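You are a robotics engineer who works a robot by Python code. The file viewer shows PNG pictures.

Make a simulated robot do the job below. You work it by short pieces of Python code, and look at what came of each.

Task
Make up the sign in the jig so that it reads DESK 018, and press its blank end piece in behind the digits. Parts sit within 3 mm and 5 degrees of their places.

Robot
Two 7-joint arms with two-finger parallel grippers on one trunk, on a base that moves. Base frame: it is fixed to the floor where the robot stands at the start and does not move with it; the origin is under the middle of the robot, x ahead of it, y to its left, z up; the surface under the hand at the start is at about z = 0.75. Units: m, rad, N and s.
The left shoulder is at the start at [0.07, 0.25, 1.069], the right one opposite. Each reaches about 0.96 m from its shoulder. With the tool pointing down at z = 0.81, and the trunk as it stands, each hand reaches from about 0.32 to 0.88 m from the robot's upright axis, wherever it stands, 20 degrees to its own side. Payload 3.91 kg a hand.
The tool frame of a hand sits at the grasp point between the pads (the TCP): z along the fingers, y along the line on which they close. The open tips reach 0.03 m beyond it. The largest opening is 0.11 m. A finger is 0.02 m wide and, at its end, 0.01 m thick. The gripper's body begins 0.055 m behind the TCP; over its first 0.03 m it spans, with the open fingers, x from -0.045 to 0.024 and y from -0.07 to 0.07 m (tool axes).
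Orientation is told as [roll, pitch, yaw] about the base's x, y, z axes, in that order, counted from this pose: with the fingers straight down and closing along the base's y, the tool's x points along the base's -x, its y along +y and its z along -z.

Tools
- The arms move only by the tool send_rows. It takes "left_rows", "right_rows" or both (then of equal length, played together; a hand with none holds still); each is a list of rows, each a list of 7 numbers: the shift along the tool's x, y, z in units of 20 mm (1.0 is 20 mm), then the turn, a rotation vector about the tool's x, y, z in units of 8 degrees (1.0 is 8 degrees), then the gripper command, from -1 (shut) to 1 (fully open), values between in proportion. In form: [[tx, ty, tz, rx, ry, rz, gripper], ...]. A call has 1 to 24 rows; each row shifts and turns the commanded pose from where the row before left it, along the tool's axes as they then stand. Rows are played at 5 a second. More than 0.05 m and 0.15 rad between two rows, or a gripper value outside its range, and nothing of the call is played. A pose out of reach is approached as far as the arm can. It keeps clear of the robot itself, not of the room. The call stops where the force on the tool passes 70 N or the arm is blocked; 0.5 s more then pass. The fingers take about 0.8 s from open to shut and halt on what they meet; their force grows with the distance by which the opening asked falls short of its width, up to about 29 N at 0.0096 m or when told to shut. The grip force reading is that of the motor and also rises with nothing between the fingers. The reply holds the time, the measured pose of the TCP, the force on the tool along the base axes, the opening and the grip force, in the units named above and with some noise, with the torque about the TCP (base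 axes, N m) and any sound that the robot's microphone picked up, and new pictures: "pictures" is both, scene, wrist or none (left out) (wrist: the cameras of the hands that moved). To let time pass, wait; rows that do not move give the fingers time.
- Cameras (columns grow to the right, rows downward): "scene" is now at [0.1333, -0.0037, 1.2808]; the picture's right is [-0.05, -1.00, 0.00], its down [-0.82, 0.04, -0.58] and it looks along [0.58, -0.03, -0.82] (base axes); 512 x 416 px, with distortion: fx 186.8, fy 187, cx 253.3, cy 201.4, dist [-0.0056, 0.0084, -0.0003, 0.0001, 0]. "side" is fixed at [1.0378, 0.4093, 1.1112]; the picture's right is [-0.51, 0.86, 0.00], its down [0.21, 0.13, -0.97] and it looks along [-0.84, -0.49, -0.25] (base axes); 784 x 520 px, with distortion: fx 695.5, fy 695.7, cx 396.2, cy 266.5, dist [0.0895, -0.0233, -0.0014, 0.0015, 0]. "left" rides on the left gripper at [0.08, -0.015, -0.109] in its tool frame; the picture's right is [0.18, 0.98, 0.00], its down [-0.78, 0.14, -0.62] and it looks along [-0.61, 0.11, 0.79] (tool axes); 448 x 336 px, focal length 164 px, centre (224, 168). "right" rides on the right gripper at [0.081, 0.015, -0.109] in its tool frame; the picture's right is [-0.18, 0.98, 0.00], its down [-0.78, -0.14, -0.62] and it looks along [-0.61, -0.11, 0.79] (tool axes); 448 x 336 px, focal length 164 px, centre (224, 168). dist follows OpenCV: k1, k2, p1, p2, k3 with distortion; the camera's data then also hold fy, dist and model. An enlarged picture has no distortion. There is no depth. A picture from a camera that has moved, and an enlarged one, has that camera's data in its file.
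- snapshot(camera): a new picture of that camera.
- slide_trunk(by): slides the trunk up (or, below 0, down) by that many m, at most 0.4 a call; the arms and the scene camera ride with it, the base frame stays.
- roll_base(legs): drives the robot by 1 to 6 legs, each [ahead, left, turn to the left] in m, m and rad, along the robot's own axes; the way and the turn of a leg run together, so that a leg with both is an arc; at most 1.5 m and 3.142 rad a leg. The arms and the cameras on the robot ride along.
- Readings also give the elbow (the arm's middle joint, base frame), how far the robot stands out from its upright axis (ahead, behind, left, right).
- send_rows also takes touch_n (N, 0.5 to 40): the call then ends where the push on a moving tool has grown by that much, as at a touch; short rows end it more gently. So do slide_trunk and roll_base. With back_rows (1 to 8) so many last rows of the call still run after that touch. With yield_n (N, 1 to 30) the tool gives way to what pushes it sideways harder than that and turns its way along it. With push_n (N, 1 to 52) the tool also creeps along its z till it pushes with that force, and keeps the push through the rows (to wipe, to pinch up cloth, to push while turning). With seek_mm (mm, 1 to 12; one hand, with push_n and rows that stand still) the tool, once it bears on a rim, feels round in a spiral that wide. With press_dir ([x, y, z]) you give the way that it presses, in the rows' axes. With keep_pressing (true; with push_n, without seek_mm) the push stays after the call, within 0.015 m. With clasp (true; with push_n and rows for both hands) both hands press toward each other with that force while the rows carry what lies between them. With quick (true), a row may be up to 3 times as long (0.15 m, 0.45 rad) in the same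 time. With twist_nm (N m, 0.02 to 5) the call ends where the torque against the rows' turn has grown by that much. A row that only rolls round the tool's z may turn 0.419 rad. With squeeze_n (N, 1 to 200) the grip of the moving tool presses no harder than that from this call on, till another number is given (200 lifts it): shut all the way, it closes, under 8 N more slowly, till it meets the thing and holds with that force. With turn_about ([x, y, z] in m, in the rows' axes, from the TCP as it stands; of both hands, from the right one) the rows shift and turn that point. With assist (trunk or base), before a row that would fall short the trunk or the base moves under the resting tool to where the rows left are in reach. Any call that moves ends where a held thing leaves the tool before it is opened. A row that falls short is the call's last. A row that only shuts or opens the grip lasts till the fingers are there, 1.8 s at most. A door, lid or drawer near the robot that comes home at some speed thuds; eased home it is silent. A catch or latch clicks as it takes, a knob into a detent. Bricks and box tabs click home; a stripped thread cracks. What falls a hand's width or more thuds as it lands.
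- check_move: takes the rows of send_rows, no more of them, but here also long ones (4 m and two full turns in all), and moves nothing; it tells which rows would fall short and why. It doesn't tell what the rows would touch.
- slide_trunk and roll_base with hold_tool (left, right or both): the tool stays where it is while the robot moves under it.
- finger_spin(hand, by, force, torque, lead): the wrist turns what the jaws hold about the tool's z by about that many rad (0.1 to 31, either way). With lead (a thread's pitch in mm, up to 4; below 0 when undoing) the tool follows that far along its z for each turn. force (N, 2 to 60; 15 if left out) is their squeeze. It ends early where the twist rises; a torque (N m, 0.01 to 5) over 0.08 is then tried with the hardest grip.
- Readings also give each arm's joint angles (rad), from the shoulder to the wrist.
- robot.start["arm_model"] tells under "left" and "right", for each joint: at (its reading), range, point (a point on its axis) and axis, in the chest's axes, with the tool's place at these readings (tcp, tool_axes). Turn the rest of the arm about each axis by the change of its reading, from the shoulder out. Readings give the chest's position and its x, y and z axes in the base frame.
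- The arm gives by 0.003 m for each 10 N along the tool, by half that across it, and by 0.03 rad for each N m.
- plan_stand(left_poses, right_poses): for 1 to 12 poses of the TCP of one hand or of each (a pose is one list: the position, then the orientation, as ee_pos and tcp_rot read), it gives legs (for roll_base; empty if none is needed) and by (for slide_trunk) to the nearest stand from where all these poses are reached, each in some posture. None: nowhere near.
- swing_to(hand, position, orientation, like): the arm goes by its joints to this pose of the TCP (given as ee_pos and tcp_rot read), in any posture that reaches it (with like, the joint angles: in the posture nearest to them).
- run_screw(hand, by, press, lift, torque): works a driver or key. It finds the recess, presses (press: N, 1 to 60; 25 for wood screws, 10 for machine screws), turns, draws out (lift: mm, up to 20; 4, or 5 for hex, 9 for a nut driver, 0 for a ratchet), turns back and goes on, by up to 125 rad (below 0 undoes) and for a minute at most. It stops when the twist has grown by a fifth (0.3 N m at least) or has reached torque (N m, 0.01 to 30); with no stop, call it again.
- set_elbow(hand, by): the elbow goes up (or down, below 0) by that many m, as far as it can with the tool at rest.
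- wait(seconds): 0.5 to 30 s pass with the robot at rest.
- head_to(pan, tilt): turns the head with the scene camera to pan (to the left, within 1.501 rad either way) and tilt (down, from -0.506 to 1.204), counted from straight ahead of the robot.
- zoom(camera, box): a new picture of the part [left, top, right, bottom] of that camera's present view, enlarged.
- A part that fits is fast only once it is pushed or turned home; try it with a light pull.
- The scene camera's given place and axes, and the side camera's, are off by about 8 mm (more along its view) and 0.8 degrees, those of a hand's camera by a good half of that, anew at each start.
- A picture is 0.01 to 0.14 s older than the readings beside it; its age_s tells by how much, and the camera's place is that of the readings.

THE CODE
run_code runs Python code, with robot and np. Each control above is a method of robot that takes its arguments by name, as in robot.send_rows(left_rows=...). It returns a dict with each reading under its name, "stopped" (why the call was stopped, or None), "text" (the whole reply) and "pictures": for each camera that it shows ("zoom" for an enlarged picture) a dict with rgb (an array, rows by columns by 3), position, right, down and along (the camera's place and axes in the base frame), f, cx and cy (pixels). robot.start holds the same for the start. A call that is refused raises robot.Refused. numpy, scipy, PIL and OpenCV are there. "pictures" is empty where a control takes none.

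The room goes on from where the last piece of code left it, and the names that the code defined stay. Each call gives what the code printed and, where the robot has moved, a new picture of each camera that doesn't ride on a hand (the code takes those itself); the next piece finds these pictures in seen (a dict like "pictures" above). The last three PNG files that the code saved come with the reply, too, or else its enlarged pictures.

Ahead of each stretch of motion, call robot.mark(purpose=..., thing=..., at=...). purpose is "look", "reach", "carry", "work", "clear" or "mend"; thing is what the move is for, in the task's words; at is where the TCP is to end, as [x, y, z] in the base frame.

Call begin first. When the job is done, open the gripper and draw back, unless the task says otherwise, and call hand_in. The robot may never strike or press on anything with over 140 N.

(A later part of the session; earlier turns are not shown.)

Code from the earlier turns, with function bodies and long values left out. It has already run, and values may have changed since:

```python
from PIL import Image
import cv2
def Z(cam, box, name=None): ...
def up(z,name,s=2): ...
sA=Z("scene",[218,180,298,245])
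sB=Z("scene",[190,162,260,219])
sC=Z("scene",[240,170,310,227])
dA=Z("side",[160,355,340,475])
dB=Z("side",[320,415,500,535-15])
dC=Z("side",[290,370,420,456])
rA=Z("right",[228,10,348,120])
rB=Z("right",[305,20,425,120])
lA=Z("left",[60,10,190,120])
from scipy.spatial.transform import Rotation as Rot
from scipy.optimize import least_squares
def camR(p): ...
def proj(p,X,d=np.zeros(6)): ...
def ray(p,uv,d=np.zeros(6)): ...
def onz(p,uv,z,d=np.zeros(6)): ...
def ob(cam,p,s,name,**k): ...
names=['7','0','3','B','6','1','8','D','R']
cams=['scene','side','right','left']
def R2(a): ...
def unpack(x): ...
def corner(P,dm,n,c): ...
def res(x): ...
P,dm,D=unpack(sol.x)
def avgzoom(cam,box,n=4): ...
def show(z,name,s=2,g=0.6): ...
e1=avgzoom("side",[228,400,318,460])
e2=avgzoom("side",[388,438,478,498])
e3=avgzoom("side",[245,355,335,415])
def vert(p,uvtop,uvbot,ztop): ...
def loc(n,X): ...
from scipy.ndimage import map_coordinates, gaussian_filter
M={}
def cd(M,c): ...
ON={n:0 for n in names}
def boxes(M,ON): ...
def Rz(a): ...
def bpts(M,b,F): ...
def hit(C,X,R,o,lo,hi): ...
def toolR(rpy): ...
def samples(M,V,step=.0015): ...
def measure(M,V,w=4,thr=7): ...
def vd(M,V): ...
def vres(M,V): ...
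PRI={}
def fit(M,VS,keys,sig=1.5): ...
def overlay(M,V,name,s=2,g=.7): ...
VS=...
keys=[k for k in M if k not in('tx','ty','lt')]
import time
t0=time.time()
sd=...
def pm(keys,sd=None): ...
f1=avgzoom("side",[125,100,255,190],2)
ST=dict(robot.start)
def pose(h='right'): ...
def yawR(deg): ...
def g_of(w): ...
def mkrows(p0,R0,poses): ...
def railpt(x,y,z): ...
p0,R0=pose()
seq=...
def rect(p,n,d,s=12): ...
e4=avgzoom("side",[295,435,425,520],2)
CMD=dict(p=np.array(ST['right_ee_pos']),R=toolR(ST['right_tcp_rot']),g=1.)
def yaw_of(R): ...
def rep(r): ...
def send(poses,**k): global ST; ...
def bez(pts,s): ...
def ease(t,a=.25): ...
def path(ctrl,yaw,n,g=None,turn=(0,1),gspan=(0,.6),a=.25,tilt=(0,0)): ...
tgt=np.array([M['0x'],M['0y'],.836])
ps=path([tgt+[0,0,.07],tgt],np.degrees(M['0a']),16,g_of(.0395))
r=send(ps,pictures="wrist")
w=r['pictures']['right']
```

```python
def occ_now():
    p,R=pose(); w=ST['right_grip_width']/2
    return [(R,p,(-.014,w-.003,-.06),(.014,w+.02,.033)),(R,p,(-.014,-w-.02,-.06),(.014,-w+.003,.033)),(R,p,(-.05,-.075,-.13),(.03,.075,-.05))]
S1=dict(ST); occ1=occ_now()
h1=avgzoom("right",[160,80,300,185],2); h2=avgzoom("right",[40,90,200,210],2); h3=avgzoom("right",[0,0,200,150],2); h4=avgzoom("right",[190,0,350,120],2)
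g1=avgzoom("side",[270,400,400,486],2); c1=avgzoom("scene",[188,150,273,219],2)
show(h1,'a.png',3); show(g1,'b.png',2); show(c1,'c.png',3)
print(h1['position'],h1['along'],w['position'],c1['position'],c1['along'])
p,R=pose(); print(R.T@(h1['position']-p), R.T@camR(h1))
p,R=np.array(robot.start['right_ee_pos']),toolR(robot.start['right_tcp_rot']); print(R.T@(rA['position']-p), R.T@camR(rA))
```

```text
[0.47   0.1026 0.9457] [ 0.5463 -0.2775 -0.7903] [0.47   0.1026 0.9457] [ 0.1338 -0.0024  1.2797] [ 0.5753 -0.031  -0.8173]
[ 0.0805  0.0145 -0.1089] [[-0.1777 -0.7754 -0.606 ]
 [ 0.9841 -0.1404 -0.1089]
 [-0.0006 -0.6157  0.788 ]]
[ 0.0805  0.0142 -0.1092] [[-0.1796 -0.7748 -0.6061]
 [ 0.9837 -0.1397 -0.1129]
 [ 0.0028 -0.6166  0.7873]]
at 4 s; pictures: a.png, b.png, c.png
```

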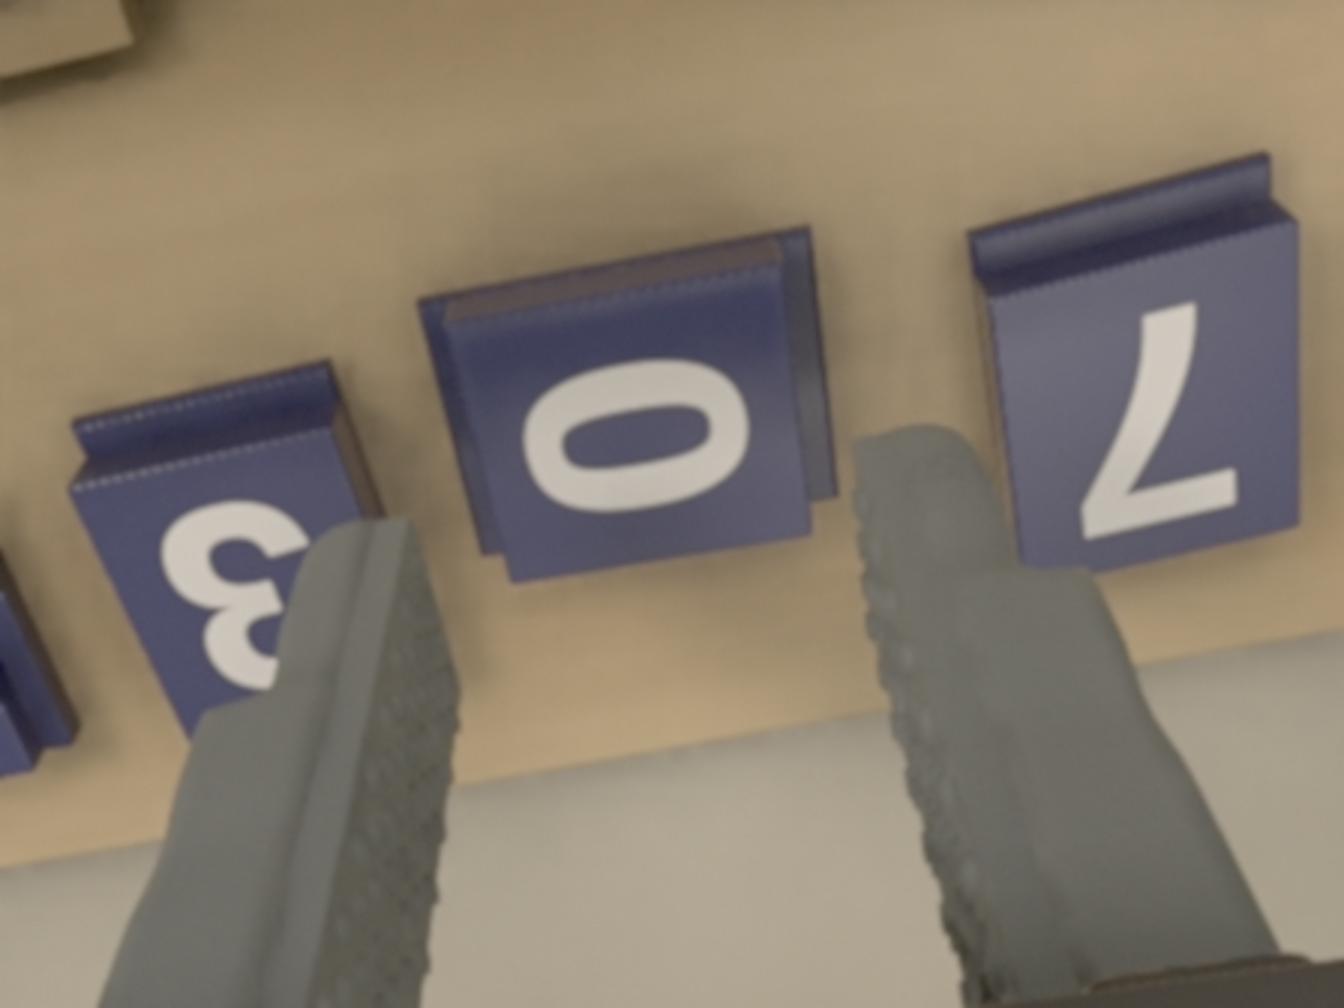

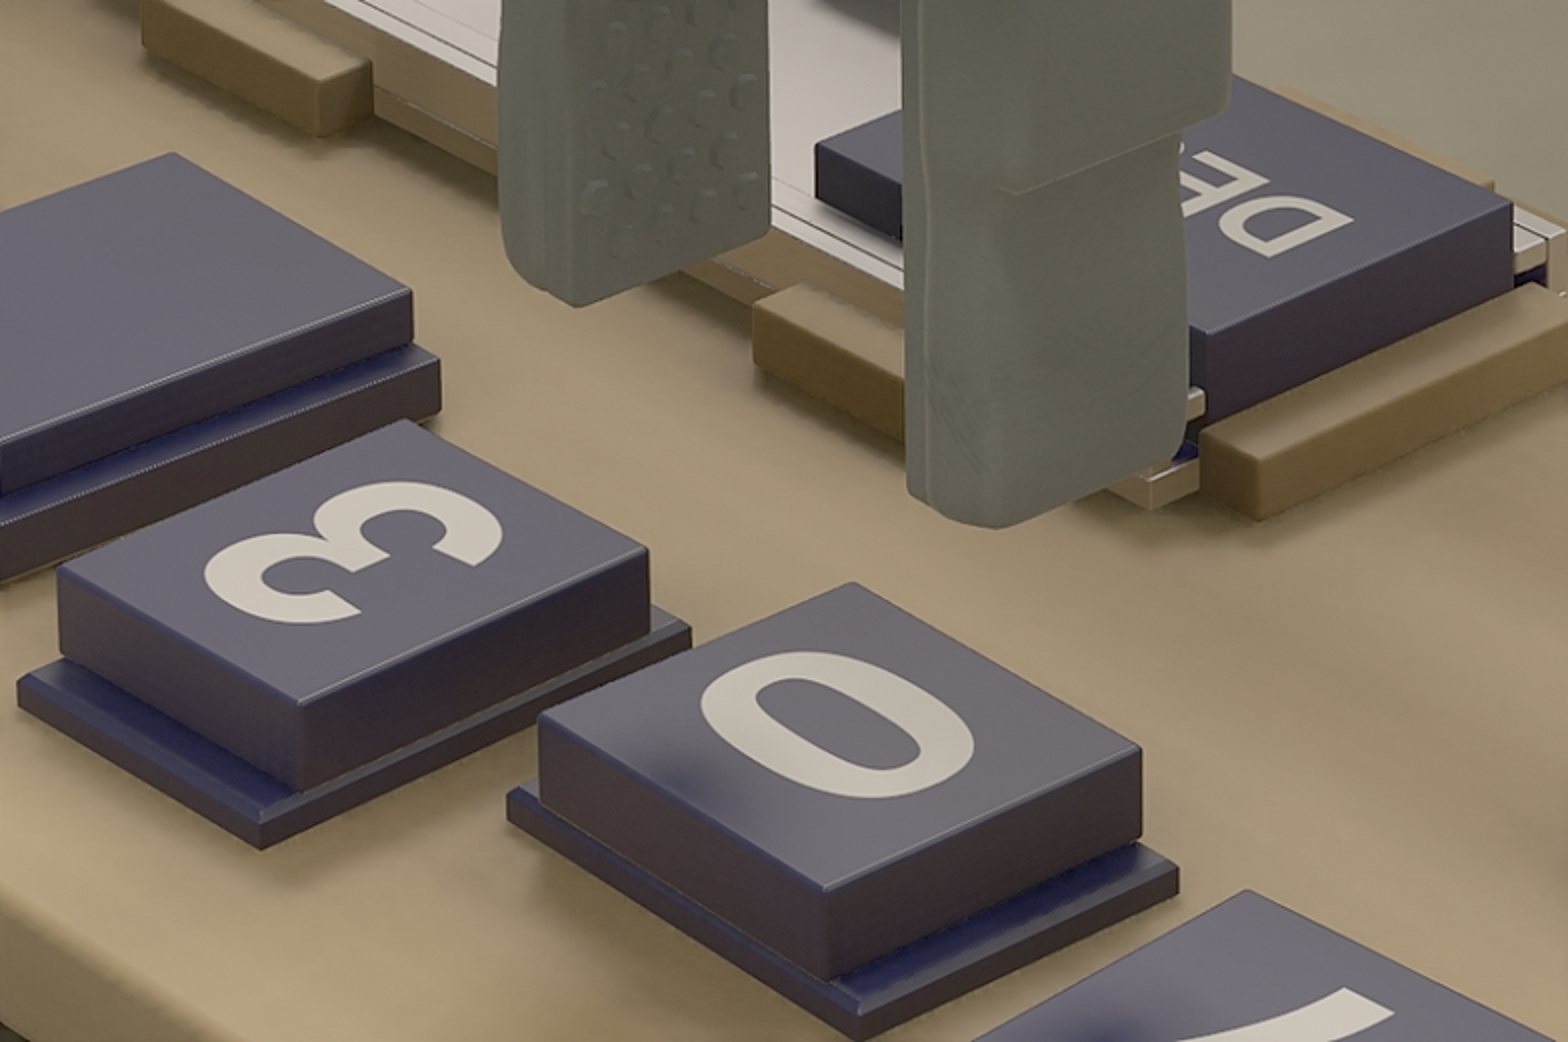

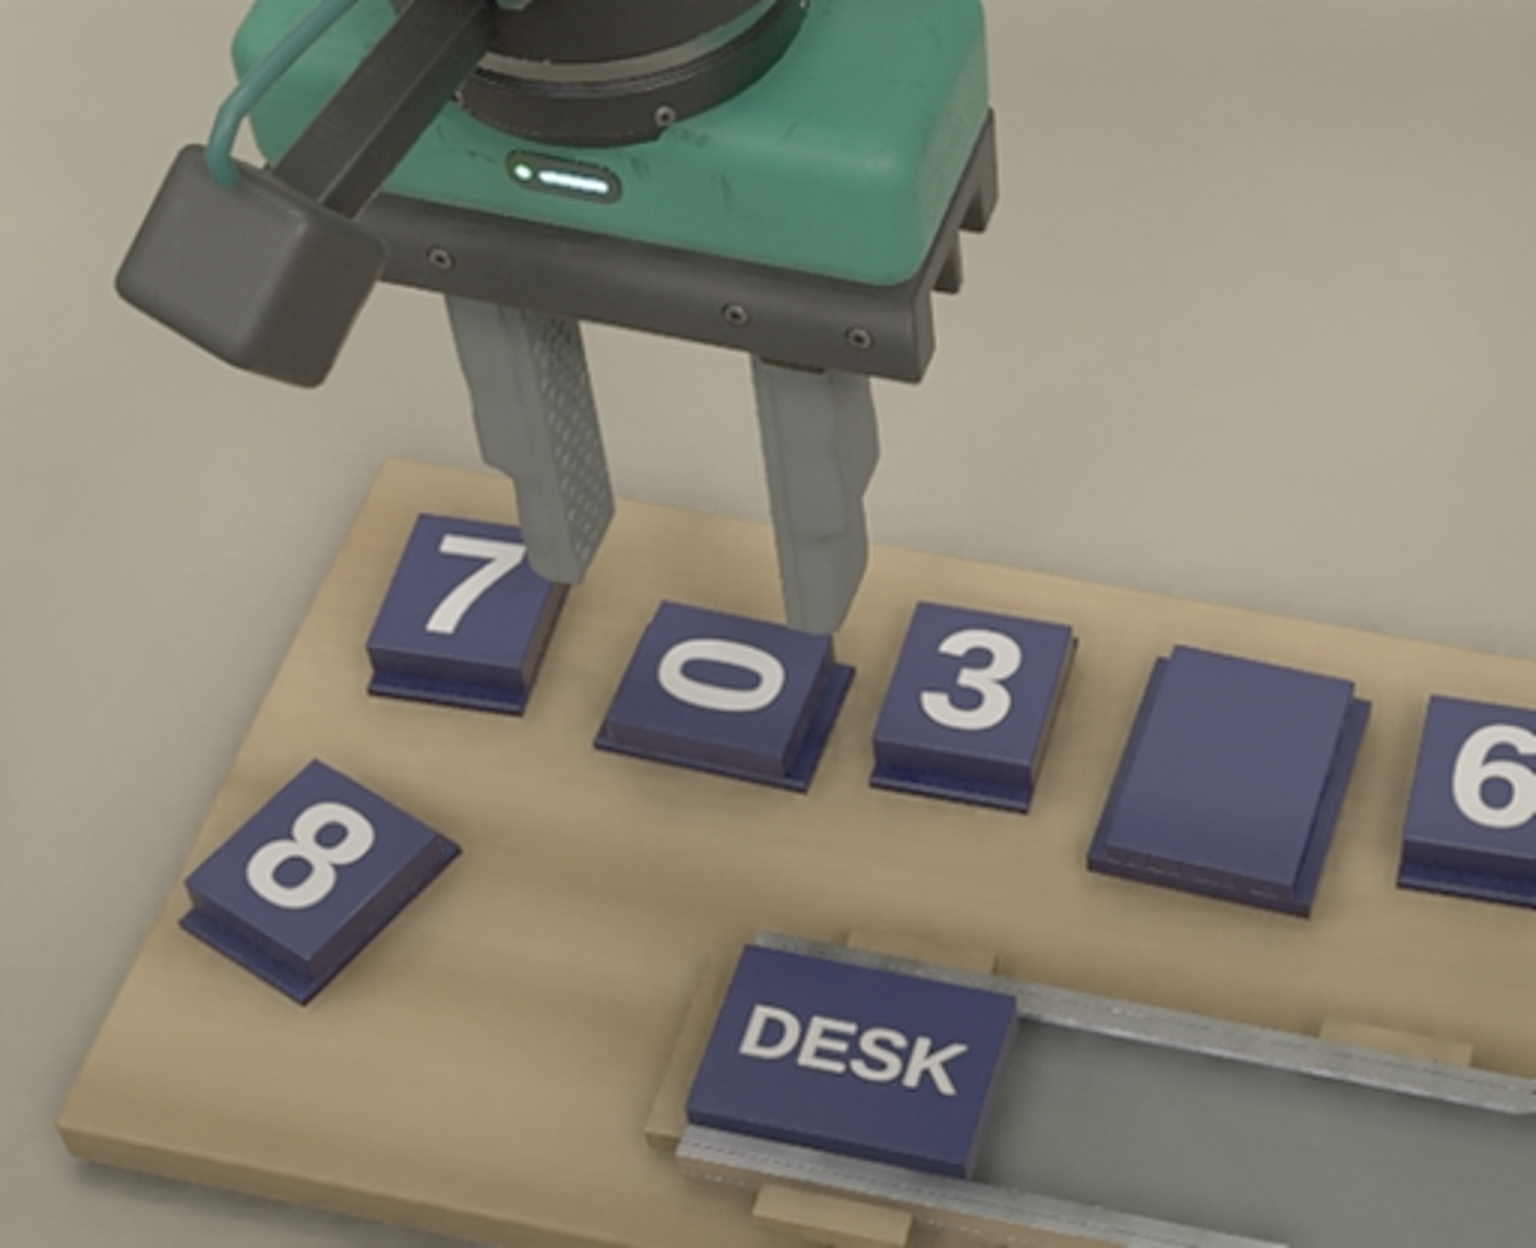

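```python
MS=[]
def addmount(S,c):
    p,R=np.array(S['right_ee_pos']),toolR(S['right_tcp_rot']); Rc=camR(c); MS.append((Rc.T@(p-c['position']),Rc.T@R))
addmount(robot.start,rA); addmount(S1,h1)
def toolfrom(c):
    Rc=camR(c); t=np.mean([m[0] for m in MS],0); Rm=Rot.from_matrix(np.array([m[1] for m in MS])).mean().as_matrix()
    return c['position']+Rc@t, Rc@Rm
PTS=[]
def fob(V,s,hc,w,lst):
    for sx,sy,uv in lst: PTS.append((V,hc,w,sx,sy,np.array(uv)/s))
def mkV(c,p,occ,**k): return dict(cam=c,p=p,ON=dict(ON),occ=occ,**k)
Vh1,Vh2,Vh3,Vh4,Vg1,Vc1=[mkV(c,p,occ1) for c,p in [('right',h1),('right',h2),('right',h3),('right',h4),('side',g1),('scene',c1)]]
fob(Vh1,3,h1,.0394,[(1,-1,(410,517)),(-1,-1,(461,690)),(1,1,(853,439))])
fob(Vg1,2,h1,.0394,[(-1,-1,(579,309)),(1,-1,(771,233)),(-1,1,(907,493))])
fob(Vc1,3,h1,.0394,[(1,1,(582,586)),(-1,1,(615,516)),(1,-1,(788,628))])
fob(mkV('side',f1,[]),1.5,rA,.1098,[(-1,-1,(240,665)),(1,-1,(353,651)),(-1,1,(867,721))])
M.update(fw=.01,fz=.03,fo=0.); PRI.update(fw=(.01,.0005),fz=(.03,.0005),fo=(0,.0005))
def ptres(m):
    r=[]
    for V,hc,w,sx,sy,uv in PTS:
        if '_t' not in hc or hc['_n']!=len(MS): hc['_t']=toolfrom(hc); hc['_n']=len(MS)
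        p,R=hc['_t']; r+=list(proj(V['p'],p+R@[sx*m['fw'],sy*(w/2+m['fo']),m['fz']],vd(m,V))[0]-uv)
    return np.array(r)
def fit(M,VS,keys,sig=1.5,pts=True):
    M0=dict(M)
    def f(x):
        m=dict(M); m.update(zip(keys,x)); r=np.concatenate([vres(m,V) for V in VS])
        r=np.sign(r)*np.sqrt(np.log1p((r/.6)**2))*.6/sig
        return np.r_[r,ptres(m)/1. if pts else [],[(m[k]-PRI[k][0])/PRI[k][1] if k in PRI else (m[k]-M0[k])/.02 for k in keys]]
    s=least_squares(f,[M[k] for k in keys],x_scale=.001,max_nfev=15); M.update(zip(keys,s.x))
    return dict(zip(keys,np.sqrt(np.diag(np.linalg.inv(s.jac.T@s.jac)))))
print(ptres(M).round(1))
keys=[k for k in M if k not in('tx','ty','lt')]
sd=fit(M,VS,keys); print(ptres(M).round(1)); pm(keys,sd)
overlay(M,Vh1,'a.png',3); overlay(M,Vh3,'b.png',3)
```

```text
[ -7.4  -0.3  -6.5   0.9 -15.6   0.7  -4.3  35.5   1.5  32.8  -5.4  35.1   2.7   7.9   3.9   5.4   1.2   7.6 -16.   16.6 -12.1  16.1 -18.2  19.9]
[ 0.6  0.1  0.1 -0.3 -0.5  0.6 -0.6 -0.4  0.1 -0.1  1.4  0.3  0.   0.6  0.9 -0.6  0.4  0.9  0.5 -1.   0.3 -0.6 -1.5  1.5]
7x 566.99(0.21), 7y 117.25(0.15), 7a -11.85(0.19), 0x 542.91(0.20), 0y 66.11(0.15), 0a -16.51(0.17), 3x 540.33(0.19), 3y 16.73(0.15), 3a -13.95(0.16), Bx 519.30(0.19), By -32.81(0.16), Ba -16.93(0.10), 6x 513.64(0.20), 6y -83.73(0.18), 6a -12.85(0.16), 1x 503.58(0.22), 1y -136.56(0.21), 1a -26.17(0.21), 8x 501.30(0.23), 8y 140.92(0.15), 8a -36.67(0.13), Dx 452.63(0.22), Dy 38.13(0.16), Da -14.88(0.15), Rx 433.64(0.24), Ry -33.56(0.17), Ra -14.88(0.04), zb 764.13(0.51), tv 35.71(0.06), tu 31.50(0.06), H 10.87(0.04), fv 43.84(0.06), fu 31.66(0.07), fh 2.41(0.05), bL 50.36(0.18), bv 35.58(0.16), bH 11.22(0.07), bfv 43.44(0.12), bfL 50.66(0.11), bfh 5.75(0.11), RL 199.72(0.15), RW 49.79(0.05), Ri 45.26(0.06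), ft 2.69(0.03), RH 8.90(0.03), li 37.50(0.05), ly -47.20(0.21), du 51.22(0.12), dv 36.59(0.10), dH 13.80(0.06), scene0 6.08(0.94), scene1 7.09(0.97), scene2 -11.85(0.60), scene3 -0.12(1.39), scene4 -9.06(1.44), scene5 -17.56(0.60), side0 2.46(0.56), side1 1.55(0.57), side2 8.47(0.47), side3 9.96(0.43), side4 4.93(0.80), side5 -7.16(0.33), right0 -3.78(0.25), right1 4.18(0.40), right2 9.95(0.63), right3 -3.19(1.01), right4 6.71(1.04), right5 7.36(0.78), left0 4.25(0.74), left1 -2.52(1.16), left2 -1.40(1.01), left3 -2.16(2.52), left4 7.86(1.85), left5 -0.68(1.38), fw 9.55(0.09), fz 29.91(0.49), fo 0.66(0.09)
at 4 s; pictures: a.png, b.png
```

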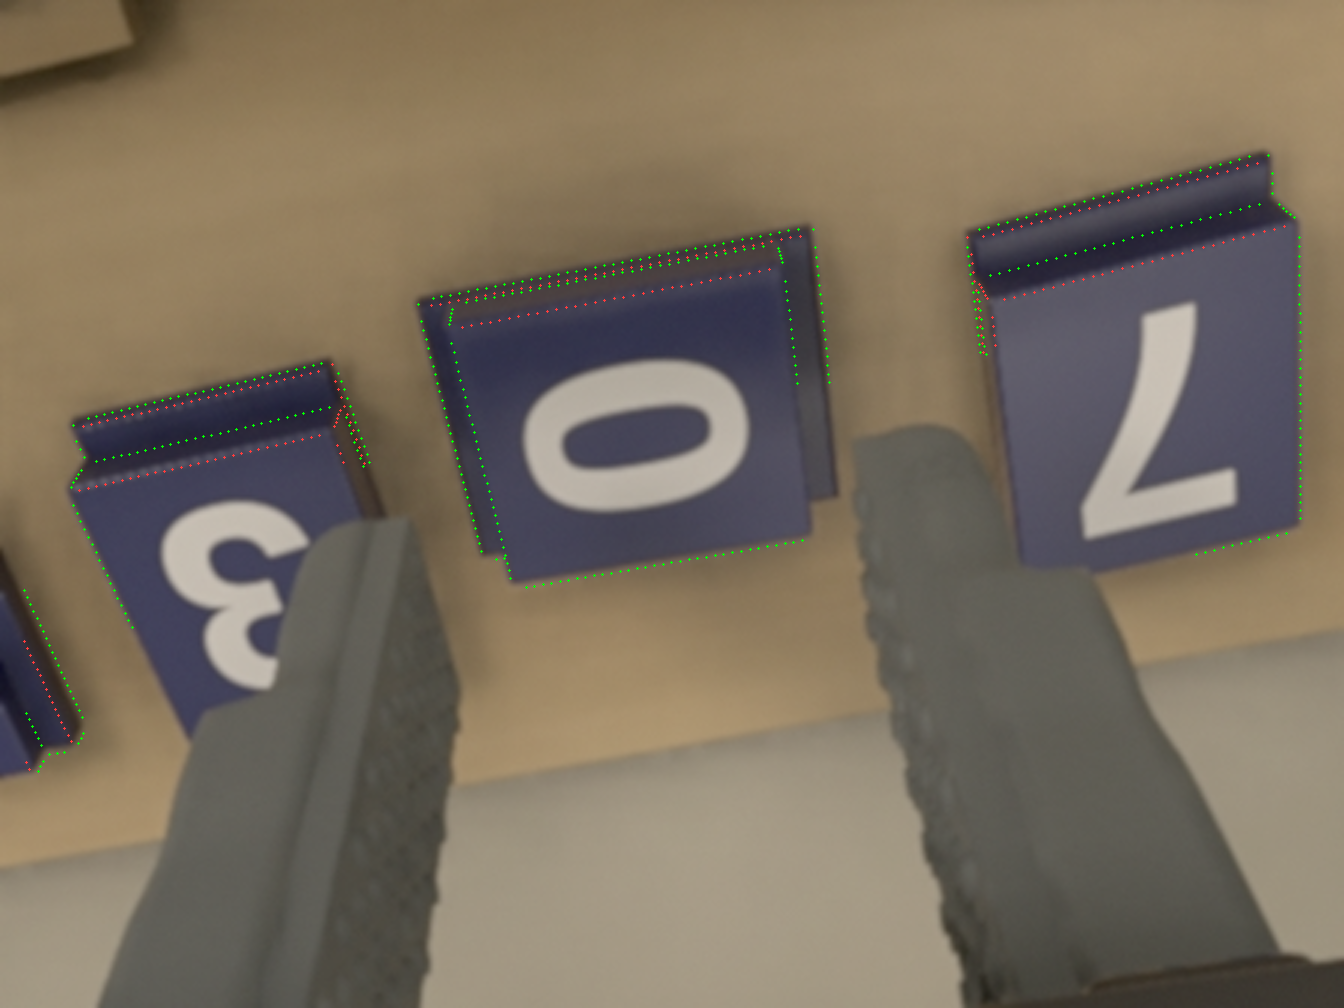

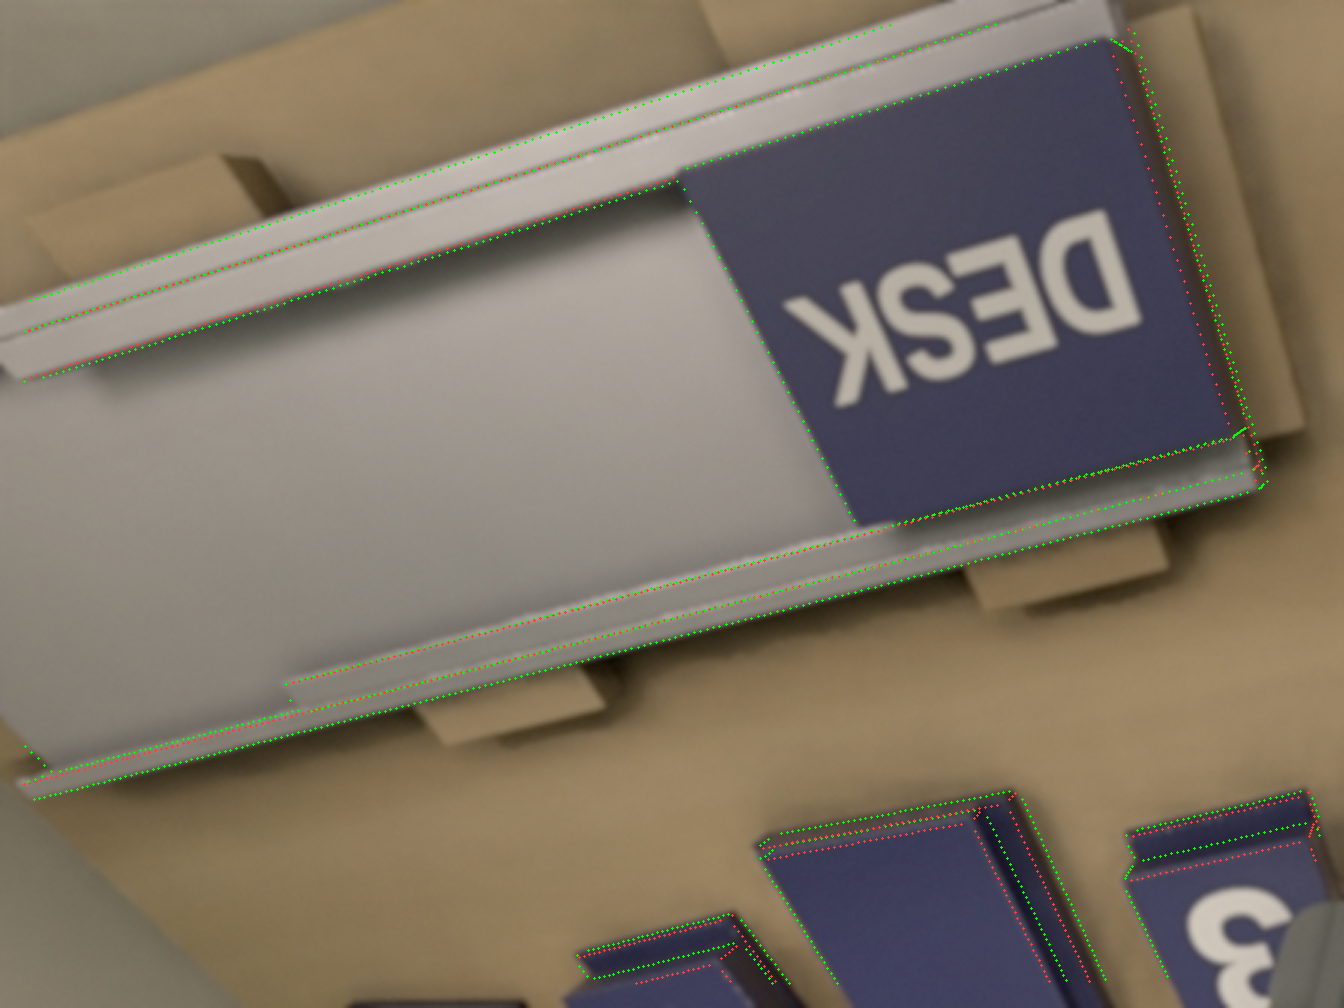

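```python
VS+= [Vh1,Vh2,Vh3,Vh4,Vg1,Vc1]
for w_ in (3,2):
    for V in VS: measure(M,V,w_)
    sd=fit(M,VS,keys); print([ (len(vres(M,V)),round(float(np.median(np.abs(vres(M,V)))),2)) for V in VS])
pm(keys,sd); print(ptres(M).round(1))
p,R=toolfrom(h1); print(p,yaw_of(R),np.degrees(Rot.from_matrix(R@yawR(yaw_of(R)).T).as_rotvec()))
def L(n,xy): return R2(-M[n+'a'])@(np.array(xy[:2])-[M[n+'x'],M[n+'y']])*1000
print('3 in 0',L('0',[M['3x'],M['3y']]),'7 in 0',L('0',[M['7x'],M['7y']]),'tcp in 0',L('0',p),'D in R',L('R',[M['Dx'],M['Dy']]))
overlay(M,Vh2,'a.png',3); overlay(M,Vg1,'b.png',2)
```

```text
[(1605, 0.25), (1021, 0.17), (1124, 0.3), (1308, 0.27), (677, 0.3), (975, 0.48), (378, 0.23), (140, 0.22), (676, 0.54), (1828, 0.34), (1212, 0.34), (1279, 0.33), (221, 0.21), (548, 0.3), (1183, 0.54), (245, 0.39), (365, 0.16), (1136, 0.27)]
[(1935, 0.35), (1135, 0.24), (1298, 0.37), (1282, 0.22), (676, 0.21), (980, 0.31), (346, 0.22), (139, 0.24), (632, 0.31), (1918, 0.33), (1227, 0.33), (1212, 0.3), (224, 0.21), (540, 0.37), (1150, 0.56), (239, 0.4), (352, 0.15), (1248, 0.29)]
7x 566.65(0.13), 7y 117.18(0.11), 7a -11.85(0.16), 0x 542.60(0.12), 0y 65.95(0.11), 0a -16.48(0.12), 3x 540.05(0.12), 3y 16.55(0.11), 3a -13.88(0.12), Bx 519.01(0.13), By -33.08(0.12), Ba -16.89(0.09), 6x 513.42(0.13), 6y -84.02(0.13), 6a -12.79(0.15), 1x 503.37(0.15), 1y -136.92(0.15), 1a -26.14(0.20), 8x 500.95(0.14), 8y 140.80(0.11), 8a -36.62(0.12), Dx 452.35(0.14), Dy 37.87(0.12), Da -14.81(0.12), Rx 433.36(0.14), Ry -33.91(0.13), Ra -14.82(0.03), zb 763.91(0.50), tv 35.72(0.05), tu 31.54(0.05), H 10.88(0.03), fv 43.83(0.05), fu 31.64(0.06), fh 2.44(0.04), bL 50.35(0.15), bv 35.63(0.13), bH 11.22(0.06), bfv 43.37(0.10), bfL 50.71(0.09), bfh 5.75(0.09), RL 199.87(0.11), RW 49.84(0.04), Ri 45.23(0.04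), ft 2.69(0.03), RH 8.89(0.03), li 37.41(0.04), ly -47.24(0.19), du 51.33(0.09), dv 36.56(0.08), dH 13.81(0.05), scene0 7.24(0.78), scene1 6.91(0.72), scene2 -12.34(0.51), scene3 -0.96(1.04), scene4 -10.39(1.18), scene5 -17.96(0.47), side0 3.46(0.43), side1 1.52(0.54), side2 8.77(0.34), side3 9.80(0.34), side4 3.56(0.62), side5 -6.86(0.25), right0 -3.63(0.14), right1 4.47(0.34), right2 9.85(0.40), right3 -2.72(0.68), right4 6.25(0.36), right5 5.37(0.43), left0 4.26(0.72), left1 -2.51(1.11), left2 -1.31(0.92), left3 -1.02(2.40), left4 7.88(1.78), left5 -1.05(1.31), fw 9.52(0.08), fz 29.93(0.49), fo 0.67(0.09)
[ 0.5 -0.6 -0.1 -1.2 -0.5  0.1 -1.  -0.5 -0.5 -0.1  0.9  0.3 -0.3 -0.1  0.5 -1.1  0.   0.3  1.  -1.   0.6 -0.6 -1.4  1.3]
[0.5426 0.0661 0.8363] -16.560707198737035 [0.1122 0.2207 0.0001]
3 in 0 [ 11.5748 -48.0943] 7 in 0 [ 8.5293 55.9456] tcp in 0 [-0.0172  0.1734] D in R [-0.0035 74.2488]
at 4 s; pictures: a.png, b.png
```

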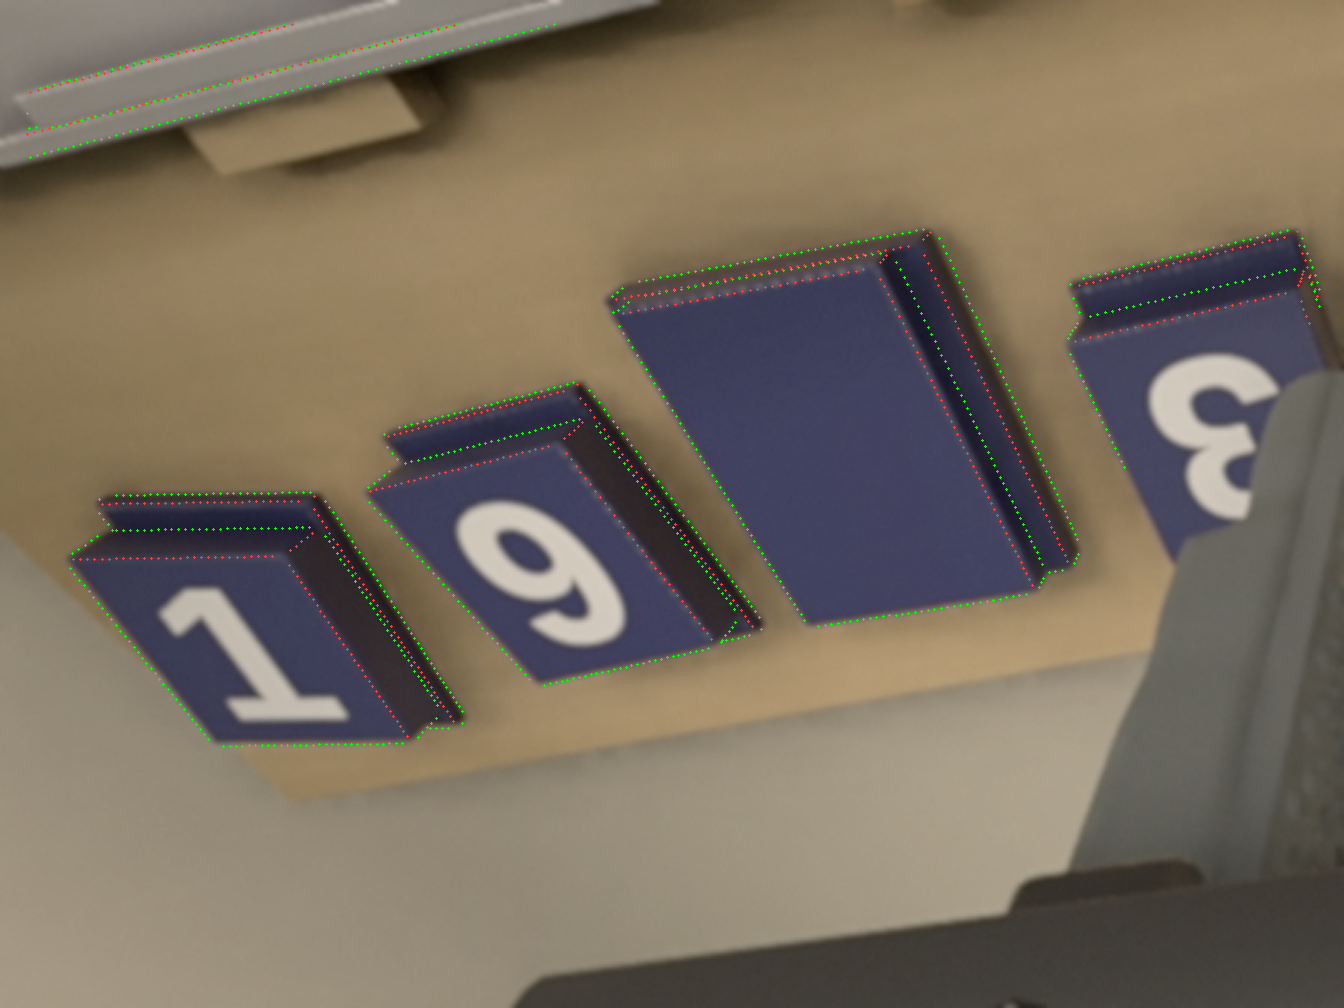

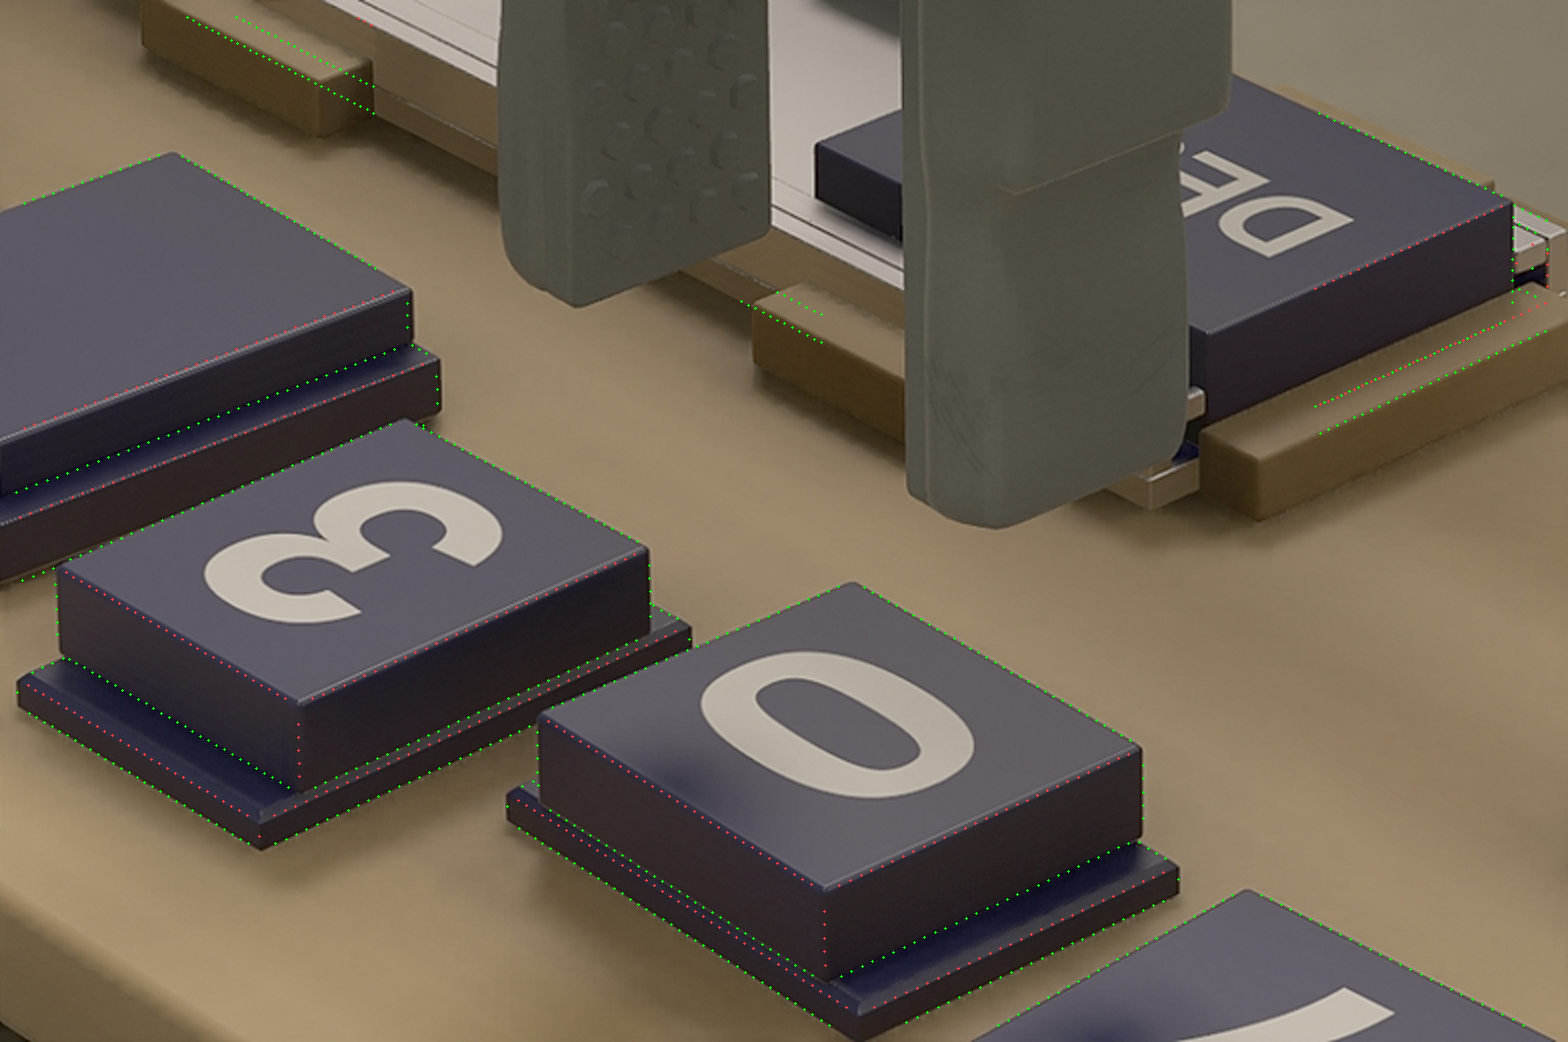

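```python
def sync(add=True,setcmd=True):
    c=robot.snapshot(camera="right")['pictures']['right']
    if add: addmount(ST,c)
    p,R=toolfrom(c); e=(p-CMD['p'])*1000
    print('tool',p,'yaw %.2f'%yaw_of(R),'tilt',np.degrees(Rot.from_matrix(R@yawR(yaw_of(R)).T).as_rotvec())[:2].round(2),'vs cmd mm',e.round(2),'deg',np.degrees(Rot.from_matrix(R@CMD['R'].T).as_rotvec()).round(2),'in rail',L('R',p).round(2))
    if setcmd: CMD['p'],CMD['R']=p,R
    return c
sync(False)
ZG=M['zb']+.011-.004+.03
tgt=np.array([M['0x'],M['0y'],ZG])
r=send(path([tgt],np.degrees(M['0a']),8),touch_n=6)
c=sync(setcmd=False)
def sidebox(X,hw=65):
    p=robot.start['pictures']['side']; uv=proj(p,X,cd(M,'side'))[0]; u=np.clip(uv[0],hw,784-hw); v=np.clip(uv[1],hw*2/3,520-hw*2/3)
    return [int(u-hw),int(v-hw*2/3),int(u+hw),int(v+hw*2/3)]
g2=avgzoom("side",sidebox(tgt-[0,0,.025]),1); h5=avgzoom("right",[175,100,285,182],1); show(g2,'a.png',1.5); show(h5,'b.png',2.5)
```

```text
tool [0.5426 0.0661 0.8363] yaw -16.56 tilt [0.11 0.22] vs cmd mm [-0.06 -0.4   0.29] deg [0.11 0.22 0.24] in rail [ 80.05 124.65]
t 6.2 stop None pos [0.5424, 0.0652, 0.8019] rot [  0.06  -0.23 -16.56] F [0.0, -0.2, 0.8] T [-0.01, 0.0, -0.01] w 0.0394 gf 0.0
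   cmd [0.5426 0.066  0.8009] err mm [-0.2  -0.75  0.99] q [1.466, 0.169, -1.634, 1.59, -1.684, 1.492, -1.424] chest [0.0039, 0.0007, 1.0672]
   > right joints allow a turn about the tool's z of: [4.538, -1.571]
tool [0.5422 0.065  0.8011] yaw -16.60 tilt [-0.07 -0.21] vs cmd mm [-0.41 -0.98  0.16] deg [-0.07 -0.21 -0.11] in rail [ 79.92 123.43]
at 6 s; pictures: scene, side, a.png, b.png
```

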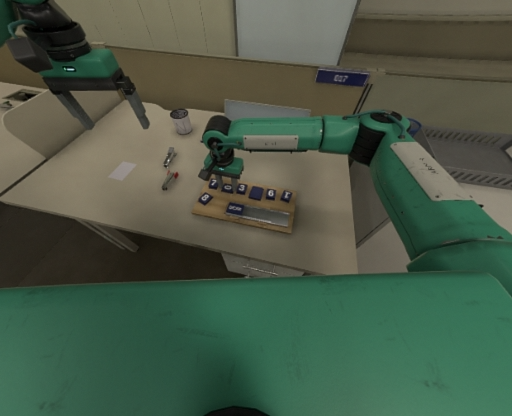

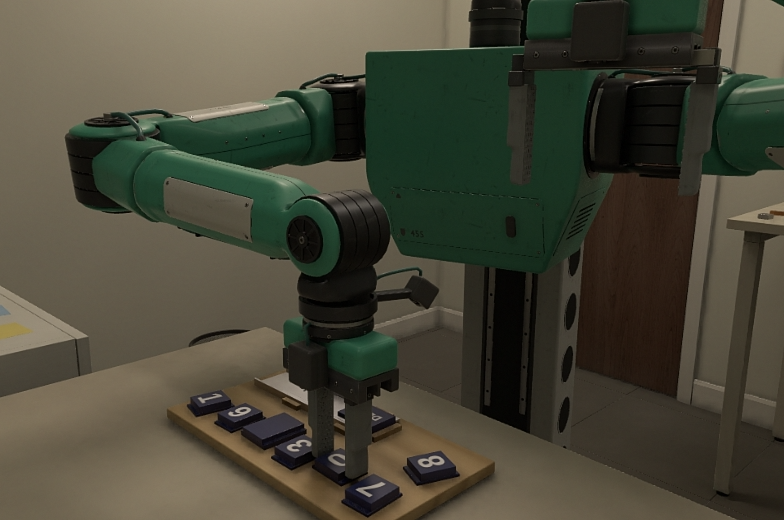

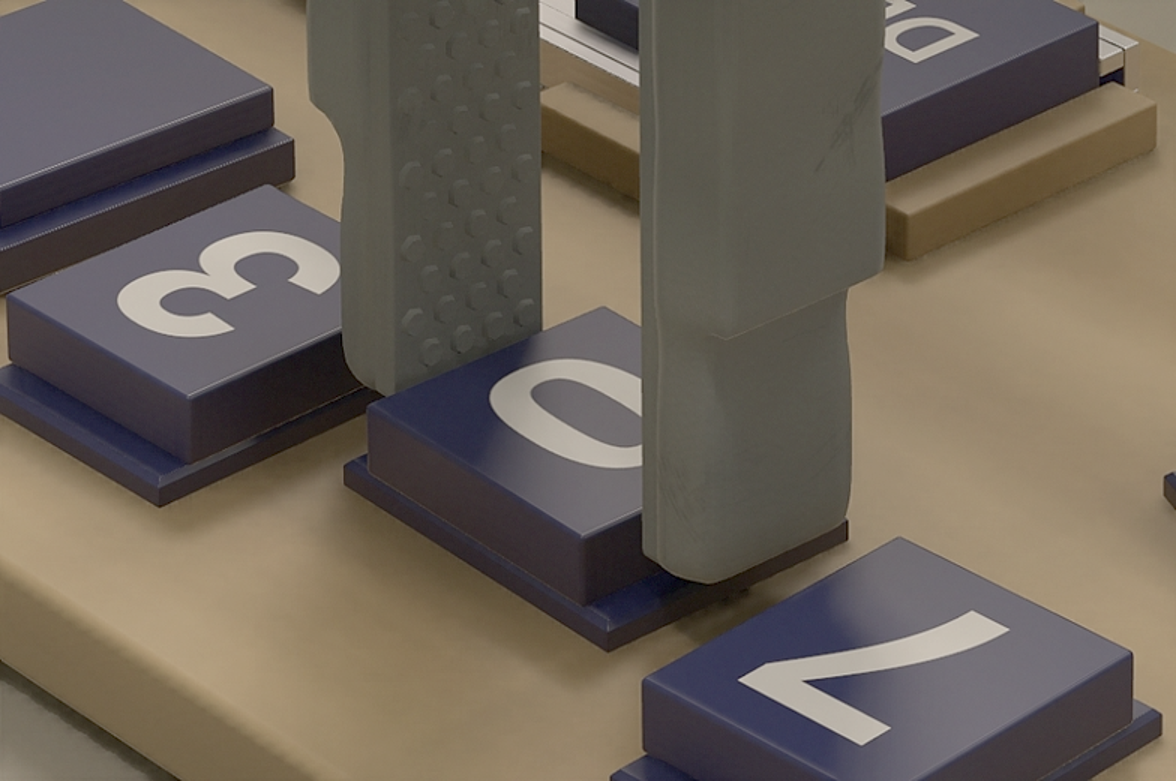

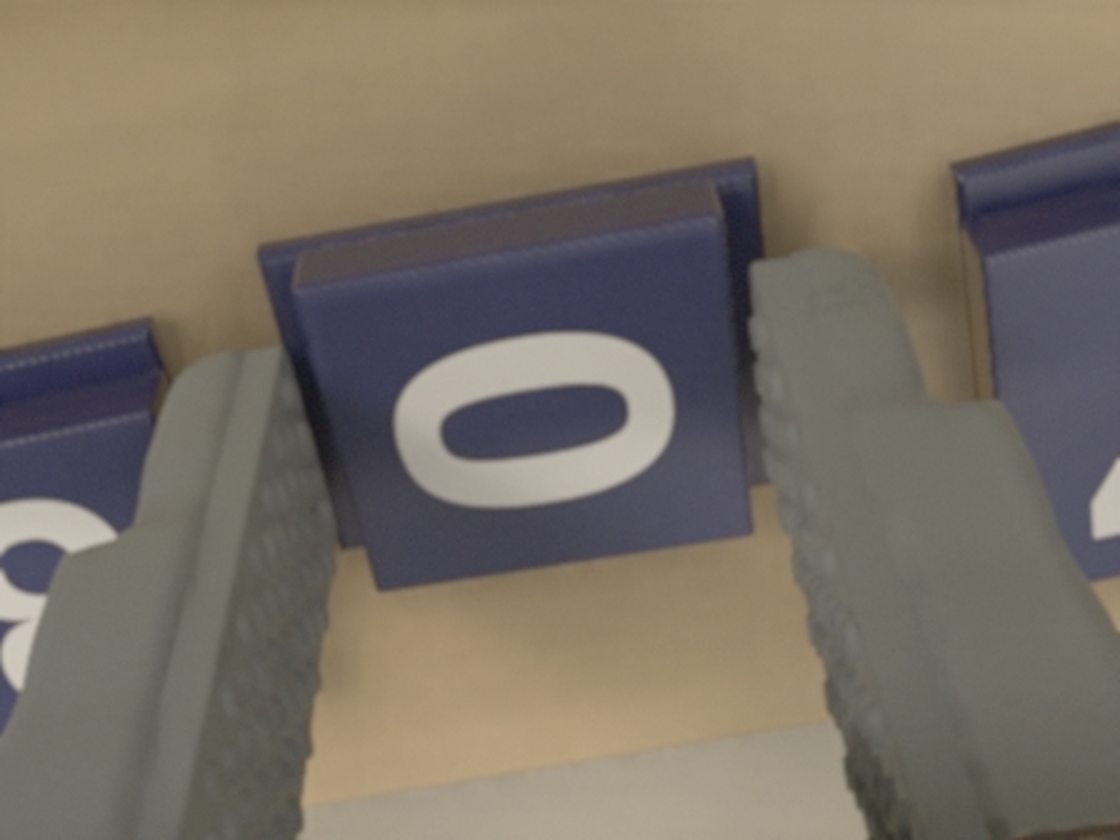

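```python
def samples(M,V,step=.0015):
    B=boxes(M,V['ON']); d=vd(M,V); p=V['p']; C=ray(p,(0,0),d)[0]; out=[]
    for bn,b in B.items():
        if V.get('only') and bn[0] not in V['only']: continue
        size=np.array(b[2])-np.array(b[1])
        for ax in range(3):
            o=[i for i in range(3) if i!=ax]; n=max(1,int((size[ax]-.002)/step))
            t=(.001+(np.arange(n)+.5)/n*(size[ax]-.002))/size[ax]
            for s0 in (0,1):
                for s1 in (0,1):
                    F=np.zeros((n,3)); F[:,ax]=t; F[:,o[0]]=s0; F[:,o[1]]=s1
                    X=bpts(M,b,F); vis=np.ones(n,bool)
                    for b2 in B.values():
                        k=b2[0]; vis&=~hit(C,X,Rz(M[k+'a']),np.array([M[k+'x'],M[k+'y'],0]),np.array(b2[1])+2e-5,np.array(b2[2])-2e-5)
                    for (R,oo,lo,hi) in V.get('occ',[]): vis&=~hit(C,X,R,oo,lo,hi)
                    k=b[0]; cl=(C-[M[k+'x'],M[k+'y'],0])@Rz(M[k+'a'])
                    fr=[(cl[i]>b[2][i]) if s else (cl[i]<b[1][i]) for i,s in zip(o,(s0,s1))]
                    sil=fr[0]!=fr[1]
                    if bn.endswith('top') and ax!=2 and s1==0: sil=False
                    vis&=((X-C)@p['along'])>.02
                    F2=F.copy(); F2[:,ax]+=.01
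                    uv=proj(p,X,d); tg=proj(p,bpts(M,b,F2),d)-uv; tg/=np.linalg.norm(tg,axis=1)[:,None]
                    h,w=p['rgb'].shape[:2]; vis&=(uv[:,0]>8)&(uv[:,0]<w-8)&(uv[:,1]>8)&(uv[:,1]<h-8)
                    for i in np.where(vis)[0]: out.append((bn,(ax,s0,s1),F[i],uv[i],np.array([-tg[i,1],tg[i,0]]),sil))
    return out
NL=[0]
def tiltof(R): return np.degrees(Rot.from_matrix(R@yawR(yaw_of(R)).T).as_rotvec())[:2]
def locate(boxs=([0,0,160,120],[144,0,304,120],[288,0,448,120],[0,100,160,220],[144,85,304,205],[288,80,448,200]),extra=[]):
    NL[0]+=1; s='L%d'%NL[0]; ks=[s+'s%d'%i for i in range(6)]
    for i,k in enumerate(ks): M[k]=0.; PRI[k]=(0,.001 if i<3 else .005)
    oc=occ_now()+extra; Vs=[mkV('right',avgzoom('right',b,1),oc,slack=s) for b in boxs]
    for w_ in (5,2.5):
        for V in Vs: measure(M,V,w_)
        sd=fit(M,Vs,ks,pts=False)
    c=Vs[0]['p']; p,R=toolfrom(c); d0=cd(M,'right'); d1=vd(M,Vs[0]); Rc=camR(c)
    C0,Ra=c['position']+Rc@d0[:3],Rc@Rot.from_rotvec(d0[3:]).as_matrix(); C1,Rb=c['position']+Rc@d1[:3],Rc@Rot.from_rotvec(d1[3:]).as_matrix()
    T=Rb@Ra.T; p1=C1+T@(p-C0); R1=T@R
    tip0,tip1=p+R[:,2]*.03,p1+R1[:,2]*.03
    print('n,res',[(len(vres(M,V)),round(float(np.median(np.abs(vres(M,V)))),2)) for V in Vs if V['G']])
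    print('seen tip',tip1,'minus read',((tip1-tip0)*1000).round(2),'yaw %.2f (%.2f)'%(yaw_of(R1),yaw_of(R)),'tilt',tiltof(R1).round(2),tiltof(R).round(2),'tip in rail',L('R',tip1).round(2),'over board %.2f'%((tip1[2]-M['zb'])*1000))
    return p1,R1,Vs
p1,R1,Vs=locate(); print(L('0',p1+R1[:,2]*.03)); LV=[Vs]
for m in MS: print(m[0],np.degrees(Rot.from_matrix(m[1]@MS[0][1].T).as_rotvec()))
for pp,RR in (toolfrom(c),(p1,R1)): print(proj(g2,pp+RR@[-M['fw'],.0197+M['fo'],M['fz']],cd(M,'side'))*1.5)
overlay(M,Vs[4],'a.png',2.5)
```

```text
n,res [(520, 0.41), (186, 0.41), (65, 0.25), (441, 0.34), (137, 0.39), (43, 0.11)]
seen tip [0.5426 0.0659 0.772 ] minus read [0.31 0.95 0.9 ] yaw -16.55 (-16.60) tilt [-0.12 -0.13] [-0.07 -0.21] tip in rail [ 80.09 124.42] over board 8.06
[ 0.0302 -0.057 ]
[ 0.0008 -0.003   0.1364] [0. 0. 0.]
[-0.0001 -0.0026  0.1361] [-0.0645 -0.2217 -0.0331]
[ 0.0008 -0.0019  0.1354] [-0.0315 -0.0012 -0.0059]
[[639.8797 555.6382]]
[[646.0606 551.8178]]
at 6 s; pictures: a.png
```

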